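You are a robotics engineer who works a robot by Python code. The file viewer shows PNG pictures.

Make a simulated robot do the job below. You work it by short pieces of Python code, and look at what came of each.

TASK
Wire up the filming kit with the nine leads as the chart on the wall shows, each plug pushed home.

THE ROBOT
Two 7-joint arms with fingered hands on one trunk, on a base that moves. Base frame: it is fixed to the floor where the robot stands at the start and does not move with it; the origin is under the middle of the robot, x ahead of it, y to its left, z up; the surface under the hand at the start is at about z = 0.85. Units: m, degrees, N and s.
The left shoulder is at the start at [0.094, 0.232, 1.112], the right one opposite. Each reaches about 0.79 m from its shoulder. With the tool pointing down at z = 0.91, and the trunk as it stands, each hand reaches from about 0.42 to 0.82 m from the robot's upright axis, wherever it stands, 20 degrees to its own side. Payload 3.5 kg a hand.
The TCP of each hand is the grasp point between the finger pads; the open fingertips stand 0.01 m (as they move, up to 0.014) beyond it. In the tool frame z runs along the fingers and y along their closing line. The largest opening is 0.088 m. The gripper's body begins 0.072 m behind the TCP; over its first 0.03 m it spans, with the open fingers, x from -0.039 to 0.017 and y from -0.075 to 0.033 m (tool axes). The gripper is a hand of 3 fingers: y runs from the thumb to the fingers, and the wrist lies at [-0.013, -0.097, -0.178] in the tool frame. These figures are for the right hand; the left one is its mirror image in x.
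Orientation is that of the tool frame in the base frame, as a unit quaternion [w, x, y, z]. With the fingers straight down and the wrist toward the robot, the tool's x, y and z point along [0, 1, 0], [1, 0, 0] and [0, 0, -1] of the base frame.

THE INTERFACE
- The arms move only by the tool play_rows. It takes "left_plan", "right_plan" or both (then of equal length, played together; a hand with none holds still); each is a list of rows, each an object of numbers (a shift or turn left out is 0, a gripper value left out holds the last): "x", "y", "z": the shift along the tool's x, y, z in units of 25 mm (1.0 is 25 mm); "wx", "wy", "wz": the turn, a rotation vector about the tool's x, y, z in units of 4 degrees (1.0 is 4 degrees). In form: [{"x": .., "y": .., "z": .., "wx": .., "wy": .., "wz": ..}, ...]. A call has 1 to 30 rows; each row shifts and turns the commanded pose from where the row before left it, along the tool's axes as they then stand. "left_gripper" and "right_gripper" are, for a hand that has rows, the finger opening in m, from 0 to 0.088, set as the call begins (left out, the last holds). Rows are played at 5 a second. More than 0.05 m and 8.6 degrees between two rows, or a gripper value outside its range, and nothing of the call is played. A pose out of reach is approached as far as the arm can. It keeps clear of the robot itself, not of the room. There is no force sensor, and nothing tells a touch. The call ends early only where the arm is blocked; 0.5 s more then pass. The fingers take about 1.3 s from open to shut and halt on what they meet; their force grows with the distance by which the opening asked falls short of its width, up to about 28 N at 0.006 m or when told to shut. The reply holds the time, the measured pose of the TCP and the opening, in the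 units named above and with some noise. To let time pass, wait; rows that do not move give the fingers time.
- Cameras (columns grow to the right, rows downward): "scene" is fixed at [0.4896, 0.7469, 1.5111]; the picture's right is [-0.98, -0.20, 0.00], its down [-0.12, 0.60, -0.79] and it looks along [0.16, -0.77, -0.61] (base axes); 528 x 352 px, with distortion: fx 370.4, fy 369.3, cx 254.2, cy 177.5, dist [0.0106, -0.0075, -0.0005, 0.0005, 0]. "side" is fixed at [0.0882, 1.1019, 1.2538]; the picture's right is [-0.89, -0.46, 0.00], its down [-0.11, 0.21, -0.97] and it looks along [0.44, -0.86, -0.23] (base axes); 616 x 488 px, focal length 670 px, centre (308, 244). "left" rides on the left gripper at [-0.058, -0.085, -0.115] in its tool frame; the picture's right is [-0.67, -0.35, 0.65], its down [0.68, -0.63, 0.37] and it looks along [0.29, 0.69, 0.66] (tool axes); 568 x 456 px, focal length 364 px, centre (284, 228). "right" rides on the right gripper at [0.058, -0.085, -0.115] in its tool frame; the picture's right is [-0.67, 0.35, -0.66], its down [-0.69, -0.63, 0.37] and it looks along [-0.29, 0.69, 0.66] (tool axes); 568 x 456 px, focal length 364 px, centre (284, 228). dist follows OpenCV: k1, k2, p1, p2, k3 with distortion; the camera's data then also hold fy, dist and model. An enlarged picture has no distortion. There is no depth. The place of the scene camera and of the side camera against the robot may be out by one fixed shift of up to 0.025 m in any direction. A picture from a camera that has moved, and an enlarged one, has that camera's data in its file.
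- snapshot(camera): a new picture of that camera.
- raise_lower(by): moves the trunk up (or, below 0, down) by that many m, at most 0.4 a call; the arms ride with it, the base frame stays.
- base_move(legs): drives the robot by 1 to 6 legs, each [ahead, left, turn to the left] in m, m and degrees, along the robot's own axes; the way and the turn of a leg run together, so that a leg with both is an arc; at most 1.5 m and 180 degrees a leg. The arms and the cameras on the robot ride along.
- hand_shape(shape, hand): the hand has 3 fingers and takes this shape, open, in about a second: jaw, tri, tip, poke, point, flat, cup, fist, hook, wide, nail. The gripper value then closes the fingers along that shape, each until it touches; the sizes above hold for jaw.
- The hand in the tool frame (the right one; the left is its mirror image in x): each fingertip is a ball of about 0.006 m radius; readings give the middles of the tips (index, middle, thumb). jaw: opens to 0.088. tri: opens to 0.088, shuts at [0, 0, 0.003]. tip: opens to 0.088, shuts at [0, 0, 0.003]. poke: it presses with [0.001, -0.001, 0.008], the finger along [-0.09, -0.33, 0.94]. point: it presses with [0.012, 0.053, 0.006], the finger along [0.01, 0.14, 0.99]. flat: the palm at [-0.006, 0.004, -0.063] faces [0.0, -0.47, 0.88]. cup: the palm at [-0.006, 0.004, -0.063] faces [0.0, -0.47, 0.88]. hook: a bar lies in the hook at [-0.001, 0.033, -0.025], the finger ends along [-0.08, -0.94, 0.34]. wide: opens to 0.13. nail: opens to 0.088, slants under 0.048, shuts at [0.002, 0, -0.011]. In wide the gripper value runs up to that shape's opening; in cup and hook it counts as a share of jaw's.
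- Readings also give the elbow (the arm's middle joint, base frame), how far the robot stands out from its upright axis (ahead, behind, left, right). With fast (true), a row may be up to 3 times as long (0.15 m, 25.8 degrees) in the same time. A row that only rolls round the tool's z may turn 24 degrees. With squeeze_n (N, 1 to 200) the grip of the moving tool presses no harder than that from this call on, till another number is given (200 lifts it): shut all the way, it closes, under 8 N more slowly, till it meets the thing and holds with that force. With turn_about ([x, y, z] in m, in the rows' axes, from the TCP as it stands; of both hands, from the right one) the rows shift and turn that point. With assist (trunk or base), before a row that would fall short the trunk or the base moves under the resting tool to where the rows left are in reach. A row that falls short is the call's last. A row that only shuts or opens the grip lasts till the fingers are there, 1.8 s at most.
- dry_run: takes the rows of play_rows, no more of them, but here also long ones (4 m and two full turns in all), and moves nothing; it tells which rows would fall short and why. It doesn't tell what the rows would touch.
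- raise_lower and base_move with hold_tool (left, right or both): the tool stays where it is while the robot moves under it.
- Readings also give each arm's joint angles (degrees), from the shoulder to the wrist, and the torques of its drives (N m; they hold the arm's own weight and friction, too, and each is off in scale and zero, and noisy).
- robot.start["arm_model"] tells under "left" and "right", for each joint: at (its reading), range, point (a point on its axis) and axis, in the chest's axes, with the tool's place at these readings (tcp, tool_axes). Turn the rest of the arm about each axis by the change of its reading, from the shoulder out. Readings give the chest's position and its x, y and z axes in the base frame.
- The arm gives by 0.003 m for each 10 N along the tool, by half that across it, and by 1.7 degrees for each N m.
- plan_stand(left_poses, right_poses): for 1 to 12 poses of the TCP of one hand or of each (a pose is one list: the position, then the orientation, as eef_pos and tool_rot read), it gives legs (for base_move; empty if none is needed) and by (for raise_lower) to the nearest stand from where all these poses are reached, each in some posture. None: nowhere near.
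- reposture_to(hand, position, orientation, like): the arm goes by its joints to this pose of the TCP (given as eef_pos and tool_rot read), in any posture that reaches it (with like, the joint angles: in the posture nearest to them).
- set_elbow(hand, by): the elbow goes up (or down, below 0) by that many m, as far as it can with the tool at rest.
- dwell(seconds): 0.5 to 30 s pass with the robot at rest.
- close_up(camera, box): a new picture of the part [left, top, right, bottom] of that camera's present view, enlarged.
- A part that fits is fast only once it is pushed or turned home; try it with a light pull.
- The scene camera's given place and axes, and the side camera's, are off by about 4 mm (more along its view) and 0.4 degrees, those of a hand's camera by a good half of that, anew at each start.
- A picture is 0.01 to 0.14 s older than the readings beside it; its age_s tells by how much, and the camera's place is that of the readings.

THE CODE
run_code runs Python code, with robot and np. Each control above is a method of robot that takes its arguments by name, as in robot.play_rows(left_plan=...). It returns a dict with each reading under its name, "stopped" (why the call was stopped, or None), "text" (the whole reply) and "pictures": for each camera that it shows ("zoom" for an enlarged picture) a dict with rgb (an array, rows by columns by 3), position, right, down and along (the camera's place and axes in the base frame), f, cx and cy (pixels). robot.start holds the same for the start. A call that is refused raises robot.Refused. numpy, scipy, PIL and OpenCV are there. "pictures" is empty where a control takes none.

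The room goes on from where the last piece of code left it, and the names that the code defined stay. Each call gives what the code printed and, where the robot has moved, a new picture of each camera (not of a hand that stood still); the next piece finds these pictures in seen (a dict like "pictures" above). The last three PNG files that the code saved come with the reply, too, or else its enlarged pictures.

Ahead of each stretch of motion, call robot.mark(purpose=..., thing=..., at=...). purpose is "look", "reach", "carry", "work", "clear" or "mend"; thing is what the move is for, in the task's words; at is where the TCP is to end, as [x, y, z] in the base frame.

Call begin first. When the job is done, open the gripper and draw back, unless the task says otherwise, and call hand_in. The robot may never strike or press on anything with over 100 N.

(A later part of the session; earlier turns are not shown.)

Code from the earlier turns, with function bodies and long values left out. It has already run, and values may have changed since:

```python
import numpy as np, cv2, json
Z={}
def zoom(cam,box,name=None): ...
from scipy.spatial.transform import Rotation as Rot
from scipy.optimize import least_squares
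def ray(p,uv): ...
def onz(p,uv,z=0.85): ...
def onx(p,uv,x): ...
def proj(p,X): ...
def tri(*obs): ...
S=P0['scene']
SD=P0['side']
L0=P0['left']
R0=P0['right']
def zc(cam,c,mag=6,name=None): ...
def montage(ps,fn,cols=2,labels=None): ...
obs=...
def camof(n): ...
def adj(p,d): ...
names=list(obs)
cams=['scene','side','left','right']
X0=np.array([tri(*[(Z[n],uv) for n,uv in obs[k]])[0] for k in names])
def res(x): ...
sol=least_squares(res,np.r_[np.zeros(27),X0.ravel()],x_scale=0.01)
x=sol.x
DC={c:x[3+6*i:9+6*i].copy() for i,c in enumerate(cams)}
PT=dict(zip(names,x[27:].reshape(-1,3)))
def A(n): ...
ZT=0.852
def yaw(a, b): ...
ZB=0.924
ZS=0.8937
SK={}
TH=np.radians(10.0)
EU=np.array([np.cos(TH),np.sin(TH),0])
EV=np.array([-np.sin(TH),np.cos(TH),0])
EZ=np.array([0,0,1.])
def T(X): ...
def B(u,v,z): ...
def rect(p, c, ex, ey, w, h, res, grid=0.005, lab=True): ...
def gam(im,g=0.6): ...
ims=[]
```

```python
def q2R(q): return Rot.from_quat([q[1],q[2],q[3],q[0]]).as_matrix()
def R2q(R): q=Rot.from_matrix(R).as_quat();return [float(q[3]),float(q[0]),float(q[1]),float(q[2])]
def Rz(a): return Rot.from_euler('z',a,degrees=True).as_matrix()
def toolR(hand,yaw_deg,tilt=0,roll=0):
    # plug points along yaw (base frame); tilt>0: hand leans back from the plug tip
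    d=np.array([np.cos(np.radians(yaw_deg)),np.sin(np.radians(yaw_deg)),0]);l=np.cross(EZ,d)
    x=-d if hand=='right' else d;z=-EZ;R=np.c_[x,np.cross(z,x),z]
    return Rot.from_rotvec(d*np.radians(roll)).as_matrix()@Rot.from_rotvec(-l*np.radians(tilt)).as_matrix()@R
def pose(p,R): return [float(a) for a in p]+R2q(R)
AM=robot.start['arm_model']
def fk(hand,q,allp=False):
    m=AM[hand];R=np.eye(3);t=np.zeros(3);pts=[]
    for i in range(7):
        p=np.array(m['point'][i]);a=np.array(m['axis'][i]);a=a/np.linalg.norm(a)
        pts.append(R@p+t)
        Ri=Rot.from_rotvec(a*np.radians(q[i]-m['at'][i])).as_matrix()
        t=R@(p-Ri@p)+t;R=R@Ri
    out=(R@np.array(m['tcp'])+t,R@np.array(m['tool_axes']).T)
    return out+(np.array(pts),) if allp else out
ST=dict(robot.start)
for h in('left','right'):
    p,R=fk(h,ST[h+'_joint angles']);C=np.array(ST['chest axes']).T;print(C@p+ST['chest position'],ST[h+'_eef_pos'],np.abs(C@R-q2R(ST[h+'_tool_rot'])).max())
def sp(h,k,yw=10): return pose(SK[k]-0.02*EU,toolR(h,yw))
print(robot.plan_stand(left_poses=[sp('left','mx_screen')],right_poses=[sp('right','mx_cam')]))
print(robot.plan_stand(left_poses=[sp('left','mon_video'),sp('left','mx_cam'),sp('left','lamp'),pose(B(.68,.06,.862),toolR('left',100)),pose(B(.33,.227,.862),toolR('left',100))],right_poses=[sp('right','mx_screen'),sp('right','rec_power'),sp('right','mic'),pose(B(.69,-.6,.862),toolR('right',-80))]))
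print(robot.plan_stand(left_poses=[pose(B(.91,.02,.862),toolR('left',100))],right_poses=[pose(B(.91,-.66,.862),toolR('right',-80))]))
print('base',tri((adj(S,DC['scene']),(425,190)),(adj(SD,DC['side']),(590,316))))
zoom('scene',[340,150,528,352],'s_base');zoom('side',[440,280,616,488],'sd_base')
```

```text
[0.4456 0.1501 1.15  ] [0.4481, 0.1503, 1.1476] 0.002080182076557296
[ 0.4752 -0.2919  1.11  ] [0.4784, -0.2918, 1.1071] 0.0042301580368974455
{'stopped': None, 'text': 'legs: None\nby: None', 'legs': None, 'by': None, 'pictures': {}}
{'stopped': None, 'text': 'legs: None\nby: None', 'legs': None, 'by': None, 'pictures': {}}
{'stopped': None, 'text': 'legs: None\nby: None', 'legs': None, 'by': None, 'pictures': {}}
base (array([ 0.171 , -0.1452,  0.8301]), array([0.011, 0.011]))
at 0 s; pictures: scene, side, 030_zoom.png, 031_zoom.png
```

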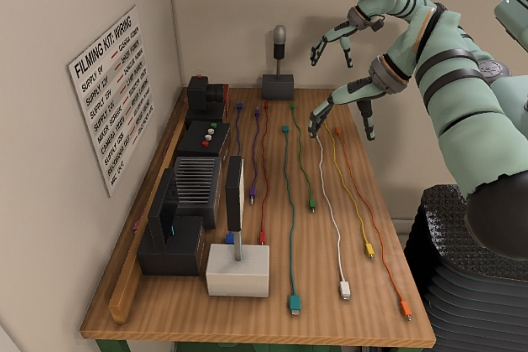

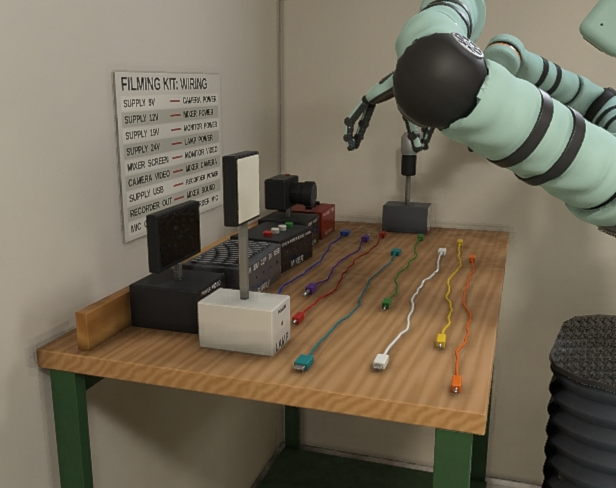

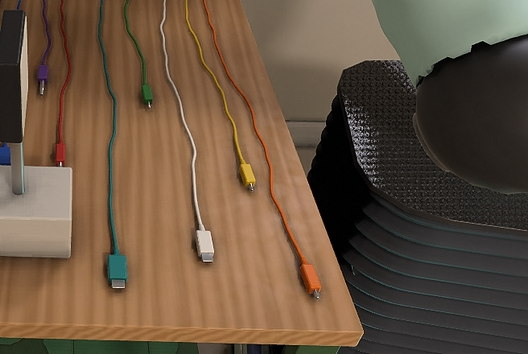

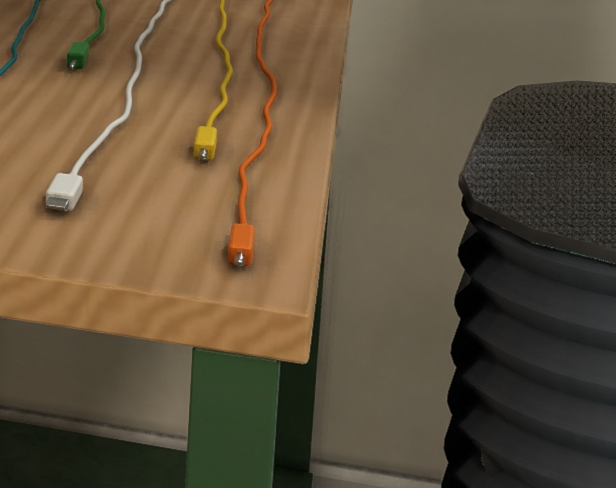

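```python
def _rv(a,t):
    K=np.array([[0,-a[2],a[1]],[a[2],0,-a[0]],[-a[1],a[0],0]]);return np.eye(3)+np.sin(t)*K+(1-np.cos(t))*K@K
MM={h:dict(P=np.array(AM[h]['point']),A=np.array(AM[h]['axis'])/np.linalg.norm(AM[h]['axis'],axis=1)[:,None],q0=np.array(AM[h]['at']),lo=np.array(AM[h]['range'])[:,0],hi=np.array(AM[h]['range'])[:,1],tcp=np.array(AM[h]['tcp']),R=Rot.from_matrix(np.array(AM[h]['tool_axes']).T).as_matrix()) for h in('left','right')}
def fkj(hand,q):
    m=MM[hand];R=np.eye(3);t=np.zeros(3);P=np.zeros((7,3));Ax=np.zeros((7,3))
    for i in range(7):
        p=m['P'][i];P[i]=R@p+t;Ax[i]=R@m['A'][i]
        Ri=_rv(m['A'][i],np.radians(q[i]-m['q0'][i]));t=R@(p-Ri@p)+t;R=R@Ri
    x=R@m['tcp']+t
    return x,R@m['R'],np.r_[np.cross(Ax,x-P).T,Ax.T],P
def ik(hand,p,R,q,it=80,mar=3):
    m=MM[hand];q=np.array(q,float);lo=m['lo']+mar;hi=m['hi']-mar
    for k in range(it):
        x,Rc,J,P=fkj(hand,q)
        e=np.r_[p-x,0.2*Rot.from_matrix(R@Rc.T).as_rotvec()];J=J.copy();J[3:]*=0.2
        if np.linalg.norm(e)<2e-4:break
        free=np.ones(7,bool)
        for _ in range(3):
            Jf=J*free;dq=np.degrees(Jf.T@np.linalg.solve(Jf@Jf.T+1e-4*np.eye(6),e))
            bad=((q<=lo)&(dq<0))|((q>=hi)&(dq>0))
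            if not bad.any():break
            free&=~bad
        s=np.abs(dq).max()
        if s>15:dq*=15/s
        q=np.clip(q+dq,lo,hi)
    return q,np.linalg.norm(e),P
CH0=(np.array(ST['chest position']),np.array(ST['chest axes']).T)
def tochest(p,R,ch): return ch[1].T@(p-ch[0]),ch[1].T@R
def stand(u,v,hd=10,ch=CH0): return (B(u,v,0)+Rz(hd)@ch[0],Rz(hd)@ch[1])
rng=np.random.default_rng(0)
for h,yw,pt in [('right',10,B(.70,-.22,.897)),('left',10,B(.70,.22,.897)),('right',-80,B(.69,-.33,.862)),('left',100,B(.69,.33,.862)),('right',-80,B(.36,-.33,.862)),('left',100,B(.33,.33,.862))]:
    for su in(0,0.08):
        p,R=tochest(pt,toolR(h,yw),stand(su,0))
        q,e,P=ik(h,p,R,MM[h]['q0']);print(h,yw,su,'cont',q.round(0),round(e,4))
        best=min((ik(h,p,R,rng.uniform(MM[h]['lo'],MM[h]['hi'])) for _ in range(10)),key=lambda a:a[1]);print('     best',best[0].round(0),round(best[1],4))
def rows_to(p0,R0,p1,R1,n):
    rv=Rot.from_matrix(R0.T@R1).as_rotvec();rows=[];R=R0.copy()
    for k in range(n):
        d=R.T@(p1-p0)/n/0.025;w=np.degrees(rv)/n/4
        rows.append(dict(x=d[0],y=d[1],z=d[2],wx=w[0],wy=w[1],wz=w[2]));R=R@Rot.from_rotvec(rv/n).as_matrix()
    return [{k:float(v) for k,v in r.items()} for r in rows]
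print(robot.dry_run(right_plan=rows_to(np.array(ST['right_eef_pos']),q2R(ST['right_tool_rot']),np.array([.70,-.22,.897]),toolR('right',0),12))['text'])
print(robot.dry_run(left_plan=rows_to(np.array(ST['left_eef_pos']),q2R(ST['left_tool_rot']),np.array([.70,.22,.897]),toolR('left',0),12))['text'])
```

```text
right 10 0 cont [  97.   29. -134.    5. -139. -105.  -66.] 0.0293
     best [  85.   29.  -10.   24. -153.  116.   54.] 0.0275
right 10 0.08 cont [ 116.   47. -141.   56. -150.  -75.  -83.] 0.0001
     best [ 106.   54. -113.   56.  -41.   77.   68.] 0.0
left 10 0 cont [  88.   32.  -25.   20.  118. -113.  -51.] 0.0293
     best [ 97.  16.  90.  23. 104. 121.  34.] 0.027
left 10 0.08 cont [  75.   47.  -39.   56.  134. -107.  -36.] 0.0
     best [ 113.   49. -133.   56. -159.  -75.  -78.] 0.0
right -80 0 cont [  72.   60.  -55.   70. -134.   65. -169.] 0.0001
     best [ 91.  -4.  91.  70. 113.  83. 106.] 0.0
right -80 0.08 cont [  64.   74.  -54.   95. -138.   66. -154.] 0.0
     best [  64.   -6.   53.   95.   20. -114.    1.] 0.0
left 100 0 cont [ 71.  59. -53.  70.  81. -66.  46.] 0.0
     best [  62.   14.   30.   69.   32. -100.   16.] 0.0
left 100 0.08 cont [ 65.  74. -55.  95.  78. -66.  62.] 0.0
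     best [  43.   35.    3.   94.   63. -107.   45.] 0.0
right -80 0 cont [ -10.  134.  -11.  141. -161.   31.  -79.] 0.0194
     best [-63. 106.  51. 141.  56. -52.  90.] 0.008
right -80 0.08 cont [   4.  137.  -36.  141. -161.    8.  -75.] 0.0694
     best [ 166.   75.  139.  141.  -57.  -32. -169.] 0.0599
left 100 0 cont [-63. 101.  51. 141.  62. -49.  79.] 0.0271
     best [-63. 101.  51. 141.  62. -49.  79.] 0.0271
left 100 0.08 cont [-63.  79.  47. 141.  85. -43.  38.] 0.0699
     best [ 167.   80.  131.  141.  -63.  -38. -169.] 0.0694
right hand would fall short: row 3, 4, 5, 6, 7, 8, 9, 10, 11, 12 (row 3: joint 7 at its end (1 is at the shoulder); short by 0.007 m and 2.0 degrees; the last pose is in reach with the trunk moved by -0.1 m; with assist the robot looks for a place from which the rows are in reach)
right fingertips at the last pose, as now bent (base frame): [[0.694, -0.171, 0.897], [0.708, -0.17, 0.896], [0.699, -0.27, 0.898]]
left hand would fall short: row 12 (row 12: the arm is stretched; short by 0.029 m and 7.0 degrees; the last pose is in reach with the trunk moved by -0.1 m; with assist the robot looks for a place from which the rows are in reach)
left fingertips at the last pose, as now bent (base frame): [[0.694, 0.171, 0.896], [0.708, 0.17, 0.895], [0.699, 0.27, 0.897]]
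at 0 s; pictures: scene, side
```

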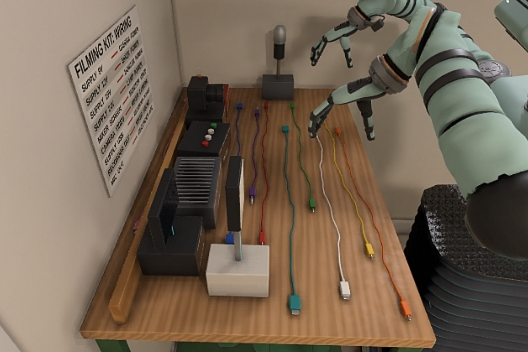

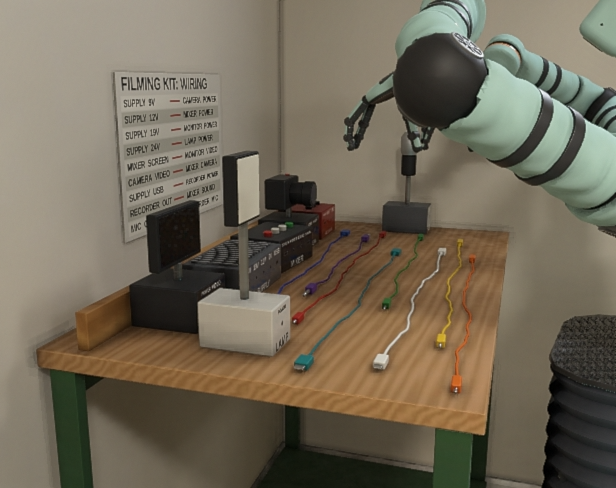

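```python
zoom('side',[320,50,450,160],'sd_hand');zoom('scene',[295,40,435,150],'s_hand');zc('scene',(278,60),4,'s_mic');zc('side',(408,180),4,'sd_mic')
montage([Z['sd_hand'],Z['sd_mic'],Z['s_hand'],Z['s_mic']],'m1.png',2)
Sa=adj(S,DC['scene']);SDa=adj(SD,DC['side']);La=adj(L0,DC['left']);Ra=adj(R0,DC['right'])
print('chart TL',T(tri((Sa,(66,66)),(SDa,(114,72)))[0]),'TR',T(tri((Sa,(135,6)),(SDa,(219,74)))[0]),'BL',T(tri((Sa,(109,196)),(SDa,(125,243)),(La,(246,124)))[0]))
print('floor/wall',T(onz(Sa,(400,232),0)),T(onz(SDa,(520,483),0)))
zc('side',(235,200),4,'sd_lamp');zc('scene',(200,205),3,'s_lamp');zc('right',(320,125),3,'r_cam');zc('side',(290,200),6,'sd_cam')
montage([Z['sd_lamp'],Z['sd_cam'],Z['s_lamp'],Z['r_cam']],'m2.png',2)
```

```text
chart TL [0.9474 0.0329 1.2581] TR [ 0.9409 -0.3755  1.2597] BL [0.9499 0.0277 0.9588]
floor/wall [-0.1532 -0.8014  0.    ] [ 0.1975 -0.9614  0.    ]
at 0 s; pictures: m1.png, m2.png
```

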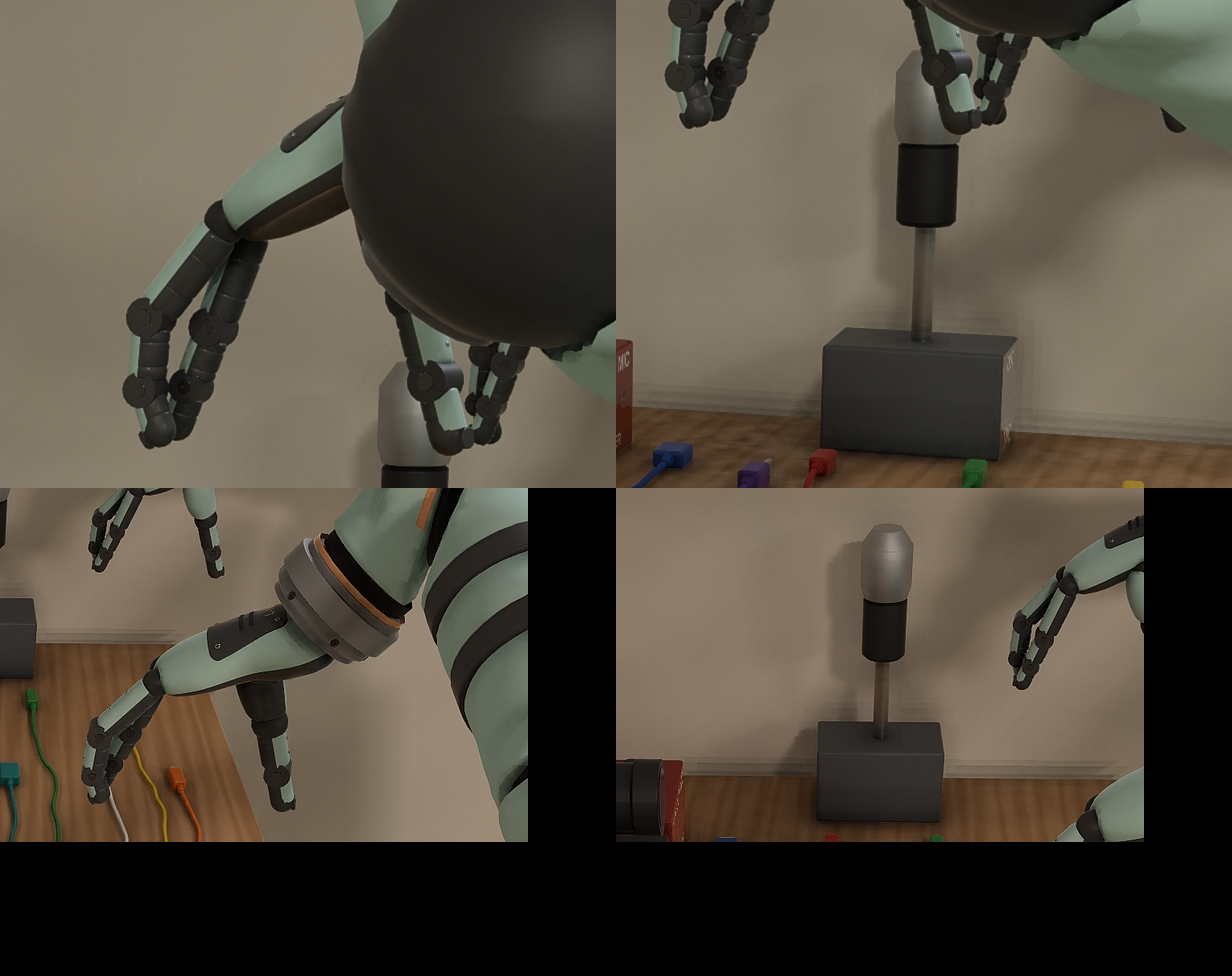

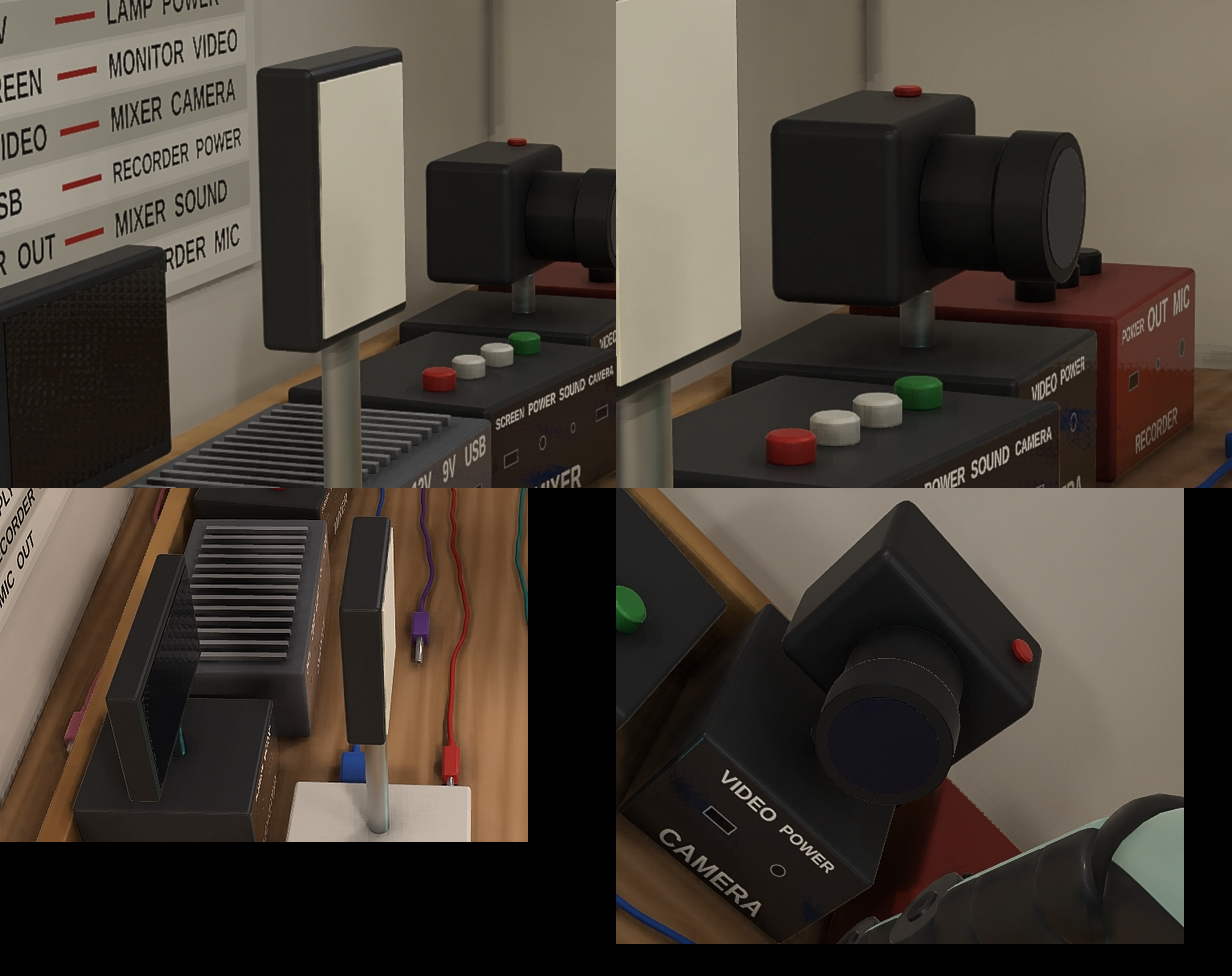

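```python
def onplane(p,uv,n,c):
    o,d=ray(p,uv);return o+d*(c-o@n)/(d@n)
def tt(*o): X,e=tri(*[(A(n),uv) for n,uv in o]);return T(X),e.round(4)
print('room corner',T(onplane(Sa,(174,20),EU,0.955)),T(onplane(SDa,(280,60),EU,0.955)),T(tri((Sa,(174,20)),(SDa,(280,130)))[0]))
print('table far corners',T(onz(Sa,(183,88),ZT)),T(onz(SDa,(511,229),ZT)),'near',T(onz(A('sd_base'),(310,316),ZT)),T(onz(A('s_base'),(361,331),ZT)))
print('mic top',tt(('s_mic',(272,40)),('sd_mic',(311,50))),'mic head bottom',tt(('s_mic',(267,168)),('sd_mic',(310,224))))
print('lamp panel top near back',tt(('sd_lamp',(257,72)),('s_lamp',(341,125))),'top near front',tt(('sd_lamp',(318,74)),('s_lamp',(384,124))),'top far front',tt(('sd_lamp',(401,50)),('s_lamp',(390,30))),'bot near front',tt(('sd_lamp',(322,351)),('s_lamp',(386,256))),'pole base',T(onz(A('s_lamp'),(378,338),ZB)))
print('monitor top far front',tt(('sd_lamp',(163,250)),('s_lamp',(184,67))),'bot far front',tt(('sd_lamp',(171,450)),('s_lamp',(201,160))))
print('monitor near: top front',T(onz(A('s_lamp'),(135,211),1.03)),'top back',T(onz(A('s_lamp'),(107,208),1.03)))
print('lens front centre',tt(('sd_cam',(450,208)),('r_cam',(270,258))),'cam button',tt(('sd_cam',(291,89)),('r_cam',(407,162))),'cam top near front',tt(('sd_cam',(282,124)),('r_cam',(277,58))))
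print('base top front',T(tri((A('sd_base'),(462,180)),(A('s_base'),(375,195)))[0]),T(tri((A('sd_base'),(494,97)),(A('s_base'),(338,85)))[0]))
pL=np.array(ST['left_eef_pos']);RL=q2R(ST['left_tool_rot'])
for nm,a,b in [('mid tip',(157,430),(98,305)),('mid DIP',(140,390),(93,284)),('mid PIP',(146,316),(97,248)),('mid MCP',(220,218),(154,192)),('th tip',(462,438),(286,313)),('th IP',(432,382),(277,280))]:
    X,e=tri((A('sd_hand'),a),(A('s_hand'),b));print(nm,RL.T@(X-pL),e)
```

```text
room corner [ 0.955  -0.8507  1.099 ] [ 0.955  -0.8285  1.3054] [ 0.9477 -0.8101  1.1084]
table far corners [ 0.9383 -0.7794  0.852 ] [ 0.2831 -0.8286  0.852 ] near [0.293  0.2907 0.852 ] [0.2974 0.2868 0.852 ]
mic top (array([ 0.5539, -0.6985,  1.1201]), array([0.001, 0.001])) mic head bottom (array([ 0.5528, -0.7094,  1.0046]), array([0.0002, 0.0002]))
lamp panel top near back (array([0.6659, 0.2147, 1.1418]), array([0.0001, 0.0001])) top near front (array([0.6442, 0.2131, 1.1416]), array([0.0002, 0.0002])) top far front (array([0.6454, 0.1318, 1.1423]), array([0.0003, 0.0003])) bot near front (array([0.646 , 0.2104, 1.0442]), array([0.0001, 0.0001])) pole base [0.6565 0.1686 0.924 ]
monitor top far front (array([0.7937, 0.0355, 1.0434]), array([0.0007, 0.0007])) bot far front (array([0.7951, 0.0305, 0.9541]), array([0.0014, 0.0014]))
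monitor near: top front [0.7999 0.1624 1.03  ] top back [0.8174 0.1601 1.03  ]
lens front centre (array([ 0.7365, -0.4487,  0.9855]), array([0.0011, 0.0011])) cam button (array([ 0.8137, -0.4803,  1.0251]), array([0.0005, 0.0005])) cam top near front (array([ 0.7899, -0.4003,  1.0232]), array([0.0012, 0.0012]))
base top front [0.2174 0.1136 0.8624] [ 0.1836 -0.1148  0.8413]
mid tip [0.0081 0.0524 0.0005] [0.0002 0.0002]
mid DIP [ 0.011   0.0569 -0.0136] [0.0007 0.0007]
mid PIP [ 0.0122  0.0558 -0.0375] [0.0007 0.0007]
mid MCP [ 0.0091  0.0304 -0.0706] [0.0001 0.0001]
th tip [-0.0037 -0.0508 -0.0001] [0.0012 0.0012]
th IP [-0.0031 -0.0412 -0.019 ] [0.0004 0.0004]
at 0 s; pictures: none, as the robot has not moved
```

```python
TH=np.radians(9.3);YT=9.3
EU=np.array([np.cos(TH),np.sin(TH),0]);EV=np.array([-np.sin(TH),np.cos(TH),0])
for k in SK: print(k,T(SK[k]))
print('corner',T(tri((Sa,(174,20)),(SDa,(280,130)))[0]),T(onplane(Sa,(174,20),EU,0.955)),T(onplane(SDa,(280,60),EU,0.955)))
print('wall line at table height, scene',[T(onz(A('s_mic'),uv,ZT)) for uv in[(100,290),(500,291)]],[T(onz(A('sd_mic'),uv,ZT)) for uv in[(50,418),(600,446)]])
d=robot.dry_run(left_plan=[dict(z=1)]);print({k:v for k,v in d.items() if k!='pictures'})
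def swivel(P):
    s,e,w=P[1],P[3],P[5];n=(w-s)/np.linalg.norm(w-s);up=np.array([-0.208,0,0.978]);a=up-n*(up@n);a/=np.linalg.norm(a);b=np.cross(n,a)
    return np.degrees(np.arctan2((e-s)@b,(e-s)@a))
def wrapq(q): return (q+180)%360-180
def allik(h,p,R,n=60):
    out=[]
    for _ in range(n):
        q,e,P=ik(h,p,R,rng.uniform(MM[h]['lo'],MM[h]['hi']),it=60)
        if e<5e-4: out.append((round(swivel(P)),q.round(0)))
    return sorted(out,key=lambda a:(a[1][5]>0,a[0]))
for h,yw,pt in [('right',-80,B(.69,-.38,.862)),('right',-35,B(.66,-.30,.90)),('right',10,B(.70,-.22,.897))]:
    p,R=tochest(pt,toolR(h,yw,10),stand(0.09,0,YT));print(h,yw)
    for s,q in allik(h,p,R): 
        if 0<s<130: print('  ',s,q)
```

```text
mx_screen [ 0.7313 -0.2133  0.8937]
mx_power [ 0.7268 -0.2513  0.8937]
mx_sound [ 0.723  -0.289   0.8937]
mx_cam [ 0.7181 -0.3266  0.8937]
cam_video [ 0.7446 -0.4201  0.8937]
cam_power [ 0.7449 -0.4581  0.8937]
su_usb [ 0.7233 -0.145   0.8937]
su_9 [ 0.7224 -0.1065  0.8937]
su_12 [ 0.7217 -0.0691  0.8937]
su_19 [ 0.7214 -0.0313  0.8937]
su_24 [0.7199 0.0069 0.8937]
mon_video [0.7395 0.096  0.8937]
mon_power [0.7393 0.1342 0.8937]
lamp [0.5935 0.1775 0.8937]
rec_mic [ 0.7448 -0.621   0.8937]
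mic [ 0.501  -0.7055  0.8937]
rec_power [ 0.7446 -0.5453  0.8937]
rec_out [ 0.7448 -0.5838  0.8937]
corner [ 0.9575 -0.7984  1.1084] [ 0.955  -0.7964  1.1104] [ 0.955  -0.7898  1.3045]
wall line at table height, scene [array([ 0.7255, -0.7706,  0.852 ]), array([ 0.3171, -0.7783,  0.852 ])] [array([ 0.7492, -0.747 ,  0.852 ]), array([ 0.3702, -0.7783,  0.852 ])]
{'stopped': None, 'text': 'every row is in reach\nleft fingertips at the last pose, as now bent (base frame): [[0.497, 0.145, 1.122], [0.498, 0.159, 1.121], [0.398, 0.15, 1.123]]', 'every row is in reach': '', 'left fingertips at the last pose, as now bent (base frame)': [[0.497, 0.145, 1.122], [0.498, 0.159, 1.121], [0.398, 0.15, 1.123]]}
right -80
   40 [ 123.   71. -142.   96.   70.  -30.   76.]
   48 [ 116.   76. -131.   96.   72.  -36.   72.]
   48 [ 116.   76. -130.   96.   72.  -37.   72.]
   62 [  99.   81. -106.   97.   74.  -48.   66.]
   102 [ 51.  70. -34.  96.  72. -80.  55.]
   109 [ 47.  65. -26.  96.  71. -85.  53.]
   119 [ 43.  58. -17.  95.  68. -92.  50.]
   38 [ 124.   70. -144.   96. -125.   29. -117.]
   38 [ 124.   70. -144.   96. -125.   29. -117.]
   49 [ 116.   76. -130.   96. -127.   37. -127.]
   64 [  97.   81. -103.   97. -132.   49. -140.]
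   83 [  67.   79.  -62.   97. -142.   66. -156.]
   100 [  52.   71.  -37.   96. -152.   78. -169.]
   100 [  52.   71.  -37.   96. -152.   78. -169.]
   100 [  52.   71.  -37.   96. -152.   78. -169.]
right -35
   43 [ 131.   75. -144.  101.  140.  -16.  -34.]
   50 [-59. 140.  51.  92. 135. -26. -26.]
   51 [-60. 140.  53.  92. 134. -26. -25.]
   51 [-60. 140.  53.  92. 133. -26. -25.]
   53 [ 121.   81. -129.  102.  120.  -23.  -15.]
   53 [ 121.   80. -129.  102.  120.  -23.  -16.]
   54 [-63. 139.  57.  92. 130. -28. -22.]
   54 [-63. 139.  57.  92. 130. -28. -22.]
   61 [ 111.   84. -114.  102.  113.  -30.   -8.]
   87 [ 66.  81. -55. 102. 102. -56.   3.]
   102 [ 52.  72. -31. 101.  99. -71.   6.]
   115 [ 46.  63. -18. 101.  97. -83.   7.]
   43 [-52. 144.  40.  92. -41.  21. 131.]
   70 [ 94.  85. -92. 102. -93.  39. 157.]
   79 [  79.   84.  -72.  102. -101.   48.  155.]
   83 [  72.   83.  -62.  102. -104.   52.  154.]
   84 [  69.   82.  -59.  102. -105.   54.  154.]
   103 [  51.   72.  -31.  101. -121.   72.  146.]
   108 [  49.   69.  -25.  101. -125.   77.  143.]
   114 [  46.   64.  -19.  101. -131.   82.  140.]
   117 [  45.   62.  -17.  100. -133.   85.  138.]
right 10
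   30 [ 122.   53. -143.   72. -155.  -56.  -98.]
   32 [ 121.   54. -141.   72. -157.  -56.  -97.]
   32 [ 122.   54. -141.   72. -157.  -56.  -97.]
   32 [ 122.   54. -142.   72. -157.  -56.  -97.]
   34 [ 121.   55. -139.   73. -160.  -56.  -95.]
   34 [ 121.   55. -139.   73. -160.  -56.  -95.]
   34 [ 121.   55. -140.   73. -159.  -56.  -96.]
   35 [ 120.   55. -138.   73. -161.  -56.  -95.]
   35 [ 120.   55. -138.   73. -161.  -56.  -95.]
   35 [ 120.   55. -138.   73. -161.  -56.  -95.]
   66 [100.  64. -98.  73. 161. -62. -69.]
   66 [100.  64. -98.  73. 161. -62. -69.]
   71 [ 96.  64. -91.  73. 156. -65. -65.]
   87 [ 83.  63. -69.  73. 143. -74. -54.]
   114 [ 68.  53. -37.  72. 127. -94. -40.]
   121 [ 66.  50. -30.  72. 124. -99. -38.]
   125 [  65.   48.  -26.   72.  122. -102.  -36.]
   38 [ 119.   56. -135.   73.  -15.   56.   58.]
   50 [ 112.   61. -121.   73.  -30.   57.   67.]
   55 [ 108.   62. -113.   73.  -38.   58.   71.]
   71 [ 96.  64. -92.  73. -59.  64.  80.]
   78 [ 90.  64. -81.  73. -68.  68.  83.]
   82 [ 87.  64. -76.  73. -72.  71.  84.]
   86 [ 84.  63. -70.  73. -77.  73.  85.]
   110 [  70.   55.  -41.   73. -105.   91.   84.]
at 0 s; pictures: scene, side
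```

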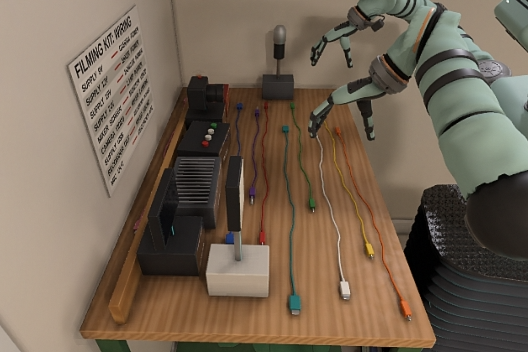

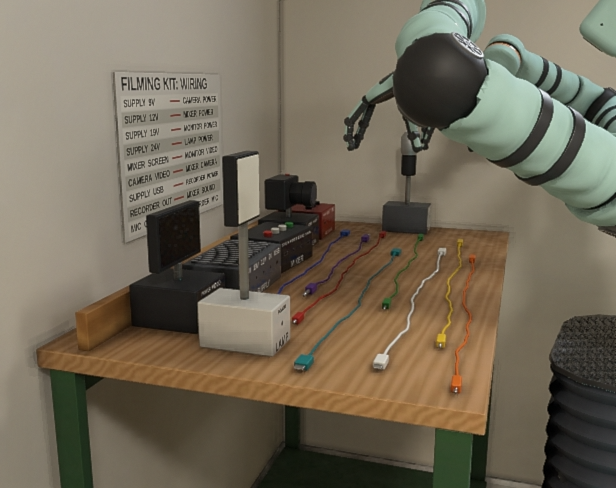

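```python
import re,time
t0=time.time()
for z in(0.76,0.90,1.05):
    s=''
    for x in np.arange(0.62,0.93,0.02):
        t=robot.dry_run(left_plan=rows_to(pL,RL,np.array([x,.135,z]),toolR('left',0),6))['text']
        m=re.search(r'trunk moved by (-?[\d.]+)',t)
        s+=f"{x:.2f}:"+('ok' if t.startswith('every') else m.group(1) if m else 'B' if 'base' in t.split('\n')[0] else '?')+' '
    print(z,s)
print(t,time.time()-t0)
```

```text
0.76 0.62:ok 0.64:ok 0.66:-0.1 0.68:-0.15 0.70:-0.15 0.72:-0.1 0.74:-0.15 0.76:-0.15 0.78:-0.15 0.80:-0.15 0.82:-0.15 0.84:-0.15 0.86:-0.15 0.88:-0.15 0.90:-0.15 0.92:-0.15 
0.9 0.62:ok 0.64:ok 0.66:ok 0.68:-0.15 0.70:-0.1 0.72:-0.15 0.74:-0.15 0.76:-0.15 0.78:-0.15 0.80:B 0.82:B 0.84:-0.15 0.86:-0.15 0.88:-0.15 0.90:B 0.92:B 
1.05 0.62:ok 0.64:ok 0.66:ok 0.68:B 0.70:B 0.72:B 0.74:B 0.76:B 0.78:B 0.80:B 0.82:B 0.84:B 0.86:B 0.88:B 0.90:B 0.92:B 
left hand would fall short: row 4, 5, 6 (row 4: the arm is stretched; short by 0.05 m and 10.0 degrees; no clear posture reaches the last pose from here; it does with the base 0.45 m ahead and 0.0 to the left; with assist the robot looks for a place from which the rows are in reach)
left fingertips at the last pose, as now bent (base frame): [[0.914, 0.086, 1.049], [0.928, 0.085, 1.048], [0.919, 0.185, 1.05]] 28.673524618148804
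at 0 s; pictures: scene, side
```

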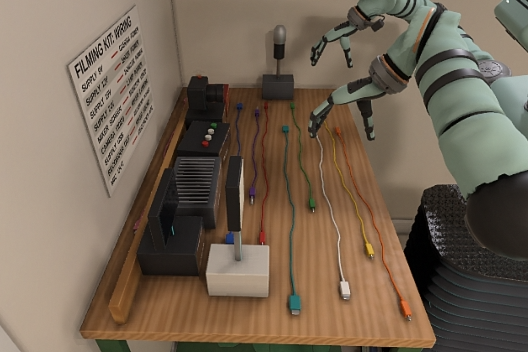

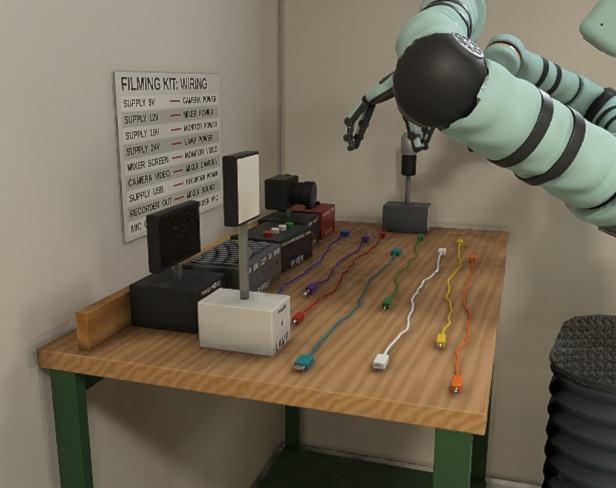

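```python
for x,z in[(0.74,.9),(0.80,.9),(0.86,.9),(0.92,.76)]:
    print(x,z,robot.dry_run(left_plan=rows_to(pL,RL,np.array([x,.135,z]),toolR('left',0),6))['text'].split('\n')[0])
for x in(0.62,0.66,0.70,0.74,0.78,0.82,0.86):
    print(x,robot.plan_stand(left_poses=[pose([x,.135,.9],toolR('left',0))])['text'].replace('\n',' '))
```

```text
0.74 0.9 left hand would fall short: row 6 (row 6: the arm is stretched; short by 0.059 m and 14.0 degrees; no clear posture reaches the last pose from here; it does with the base 0.1 m ahead and 0.0 to the left and the trunk moved by -0.15; with assist the robot looks for a place from which the rows are in reach)
0.8 0.9 left hand would fall short: row 5, 6 (row 5: the arm is stretched; short by 0.039 m and 9.0 degrees; no clear posture reaches the last pose from here; it does with the base 0.2 m ahead and 0.0 to the left; with assist the robot looks for a place from which the rows are in reach)
0.86 0.9 left hand would fall short: row 5, 6 (row 5: the arm is stretched; short by 0.083 m and 16.0 degrees; no clear posture reaches the last pose from here; it does with the base 0.2 m ahead and 0.0 to the left and the trunk moved by -0.15; with assist the robot looks for a place from which the rows are in reach)
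0.92 0.76 left hand would fall short: row 4, 5, 6 (row 4: the arm is stretched; short by 0.04 m and 6.0 degrees; no clear posture reaches the last pose from here; it does with the base 0.3 m ahead and 0.0 to the left and the trunk moved by -0.15; with assist the robot looks for a place from which the rows are in reach)
0.62 legs: [] by: -0.1
0.66 legs: [[0.0, 0.0, -60.0]] by: 0.0
0.7 legs: [[0.0, 0.0, -60.0]] by: 0.0
0.74 legs: [[0.0, 0.0, -60.0]] by: 0.0
0.78 legs: [[0.375, 0.675, 0.0], [0.0, 0.0, -60.0]] by: -0.1
0.82 legs: [[0.225, 0.6, 0.0], [0.0, 0.0, -90.0]] by: 0.0
0.86 legs: [[0.45, 0.675, 0.0], [0.0, 0.0, -60.0]] by: -0.1
at 0 s; pictures: scene, side
```

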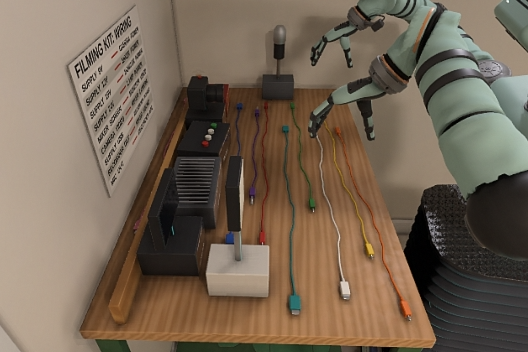

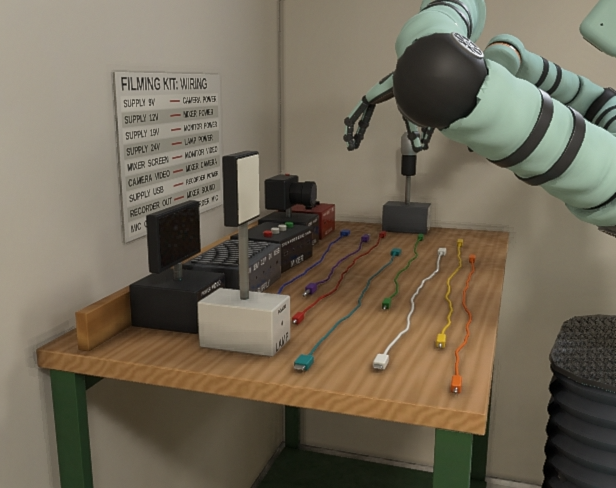

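```python
zoom('scene',[330,150,528,352],'s_base');zoom('side',[400,270,616,488],'sd_base');zoom('side',[200,340,616,488],'sd_low')
ims=[]
EX=np.array([1.,0,0]);EY=np.array([0,1.,0])
for z in(0.80,0.84,0.88):
    for p in(Sa,SDa):
        ims.append(gam(rect(p,np.array([0.1,0,z]),-EY,-EX,0.6,0.5,0.0015,grid=0.05)))
montage(ims,'m1.png',2)
montage([gam(Z['s_base']['rgb']),gam(Z['sd_base']['rgb']),gam(Z['sd_low']['rgb'])],'m2.png',2)
```

```text
at 0 s; pictures: m1.png, m2.png
```

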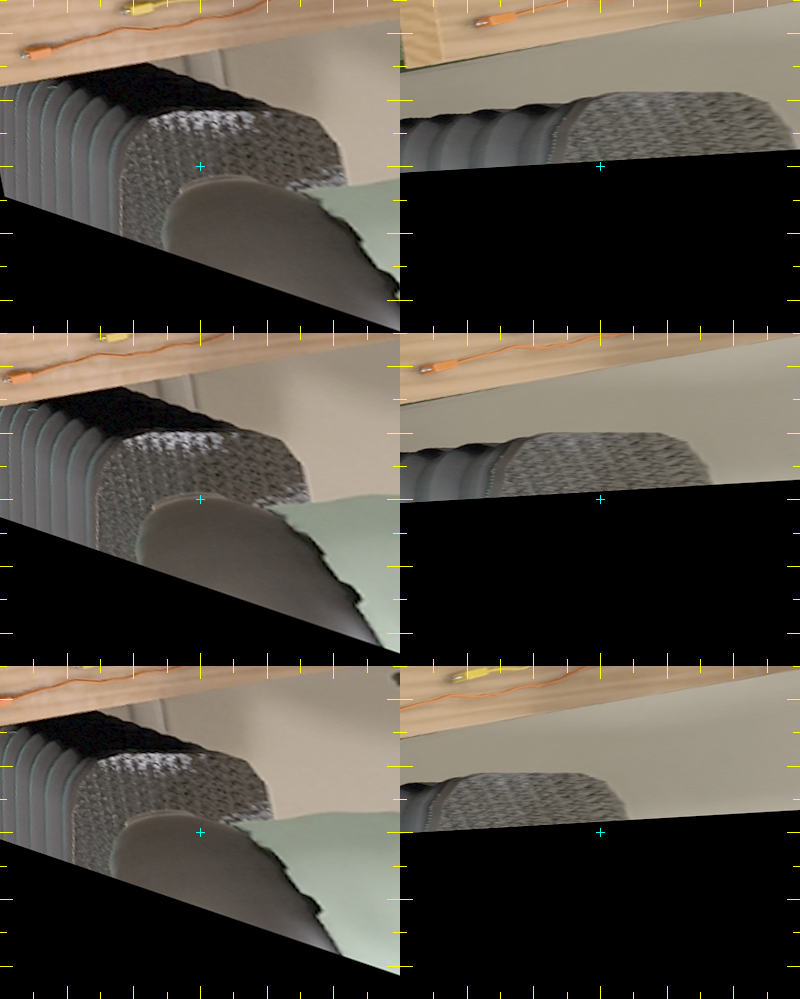

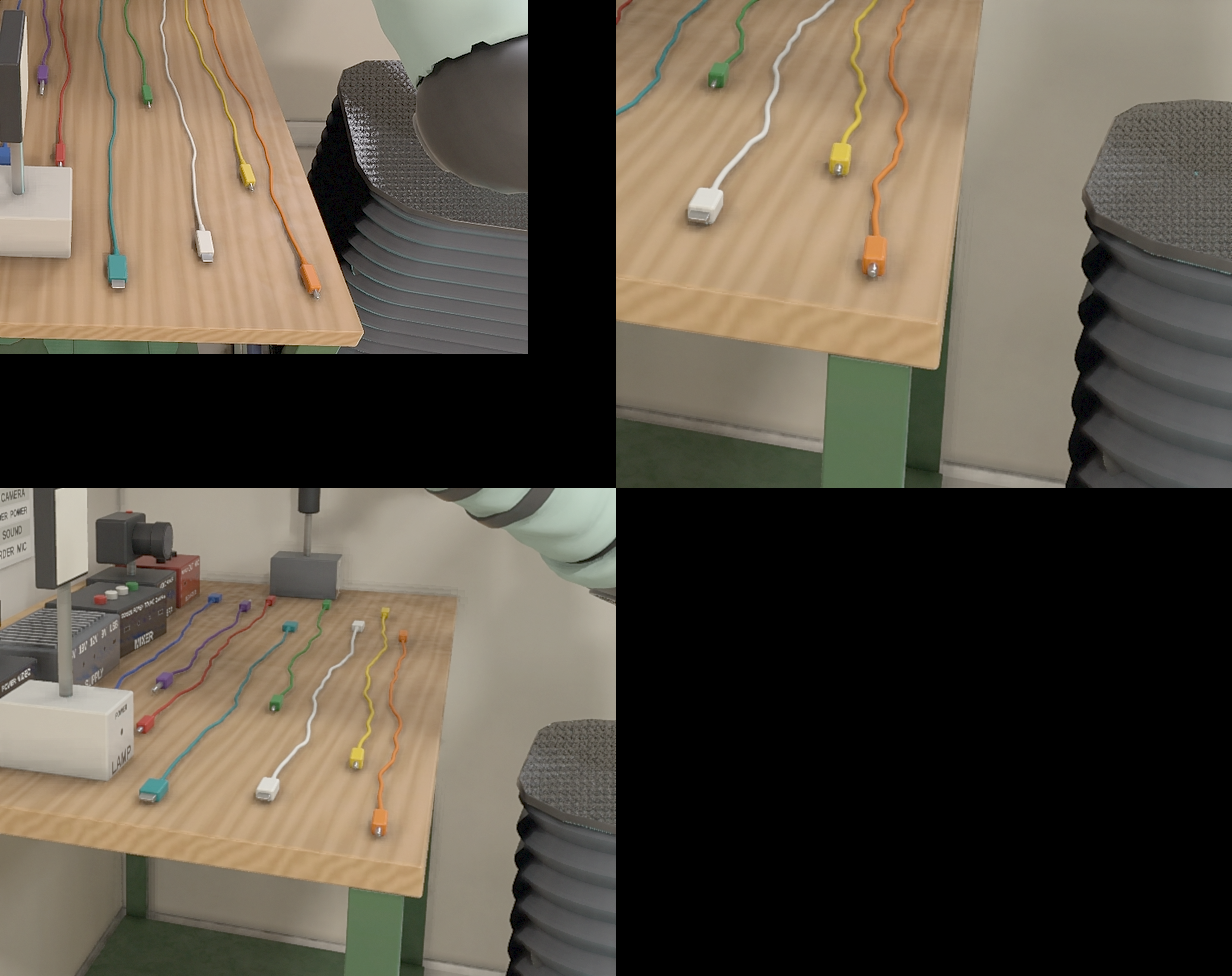

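```python
LOG=[]
def upd(r,show=False):
    for k,v in r.items():
        if k not in('pictures','text'): ST[k]=v
    LOG.append({k:v for k,v in r.items() if k!='pictures'})
    if r.get('stopped'): print('STOPPED:',r['stopped'])
    if show: print(r['text'])
    return r
def mark(purpose,thing,at): robot.mark(purpose=purpose,thing=thing,at=[float(a) for a in at])
mark('reach','blue lead',B(.68,.07,.862))
r=upd(robot.raise_lower(by=-0.1),True)
```

```text
clock: 1.8
left_eef_pos: [0.4468, 0.1493, 1.0482]
left_tool_rot: [0.001, 0.706, 0.708, 0.001]
left_width: 0.0878
left_shape: jaw
left_fingertips: [[-0.0045, 0.0485, 0.0012], [0.0087, 0.0505, 0.0033], [0.0003, -0.0502, 0.0012]]
left_joint angles: [146.0, 80.7, -72.7, 125.8, 139.3, -115.8, 116.8]
left_joint torques: [7.63, -1.43, 3.15, -3.36, -0.35, -0.04, -0.04]
left_elbow: [0.2944, 0.4372, 1.1567]
right_eef_pos: [0.4762, -0.2926, 1.0099]
right_tool_rot: [0.0, 0.706, 0.708, 0.0]
right_width: 0.0878
right_shape: jaw
right_fingertips: [[0.0052, 0.0492, 0.0011], [-0.0094, 0.0494, 0.0033], [-0.0002, -0.0492, 0.0012]]
right_joint angles: [92.8, 103.4, -29.6, 125.0, -118.3, 108.4, -162.8]
right_joint torques: [5.81, 4.24, 4.28, -2.68, -0.38, -0.41, 0.0]
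right_elbow: [0.2167, -0.5116, 1.0692]
trunk travel left (down, up): [-0.075, 0.38]
robot x, y, heading: [0.0014, 0.0014, 0.1]
stands out: [0.54, 0.245, 0.497, 0.581]
chest position: [0.0846, -0.0014, 0.979]
chest axes: [[0.9287, 0.0002, -0.3708], [0.0, 1.0, 0.0005], [0.3708, -0.0005, 0.9287]]
at 2 s; pictures: scene, right, left, side
```

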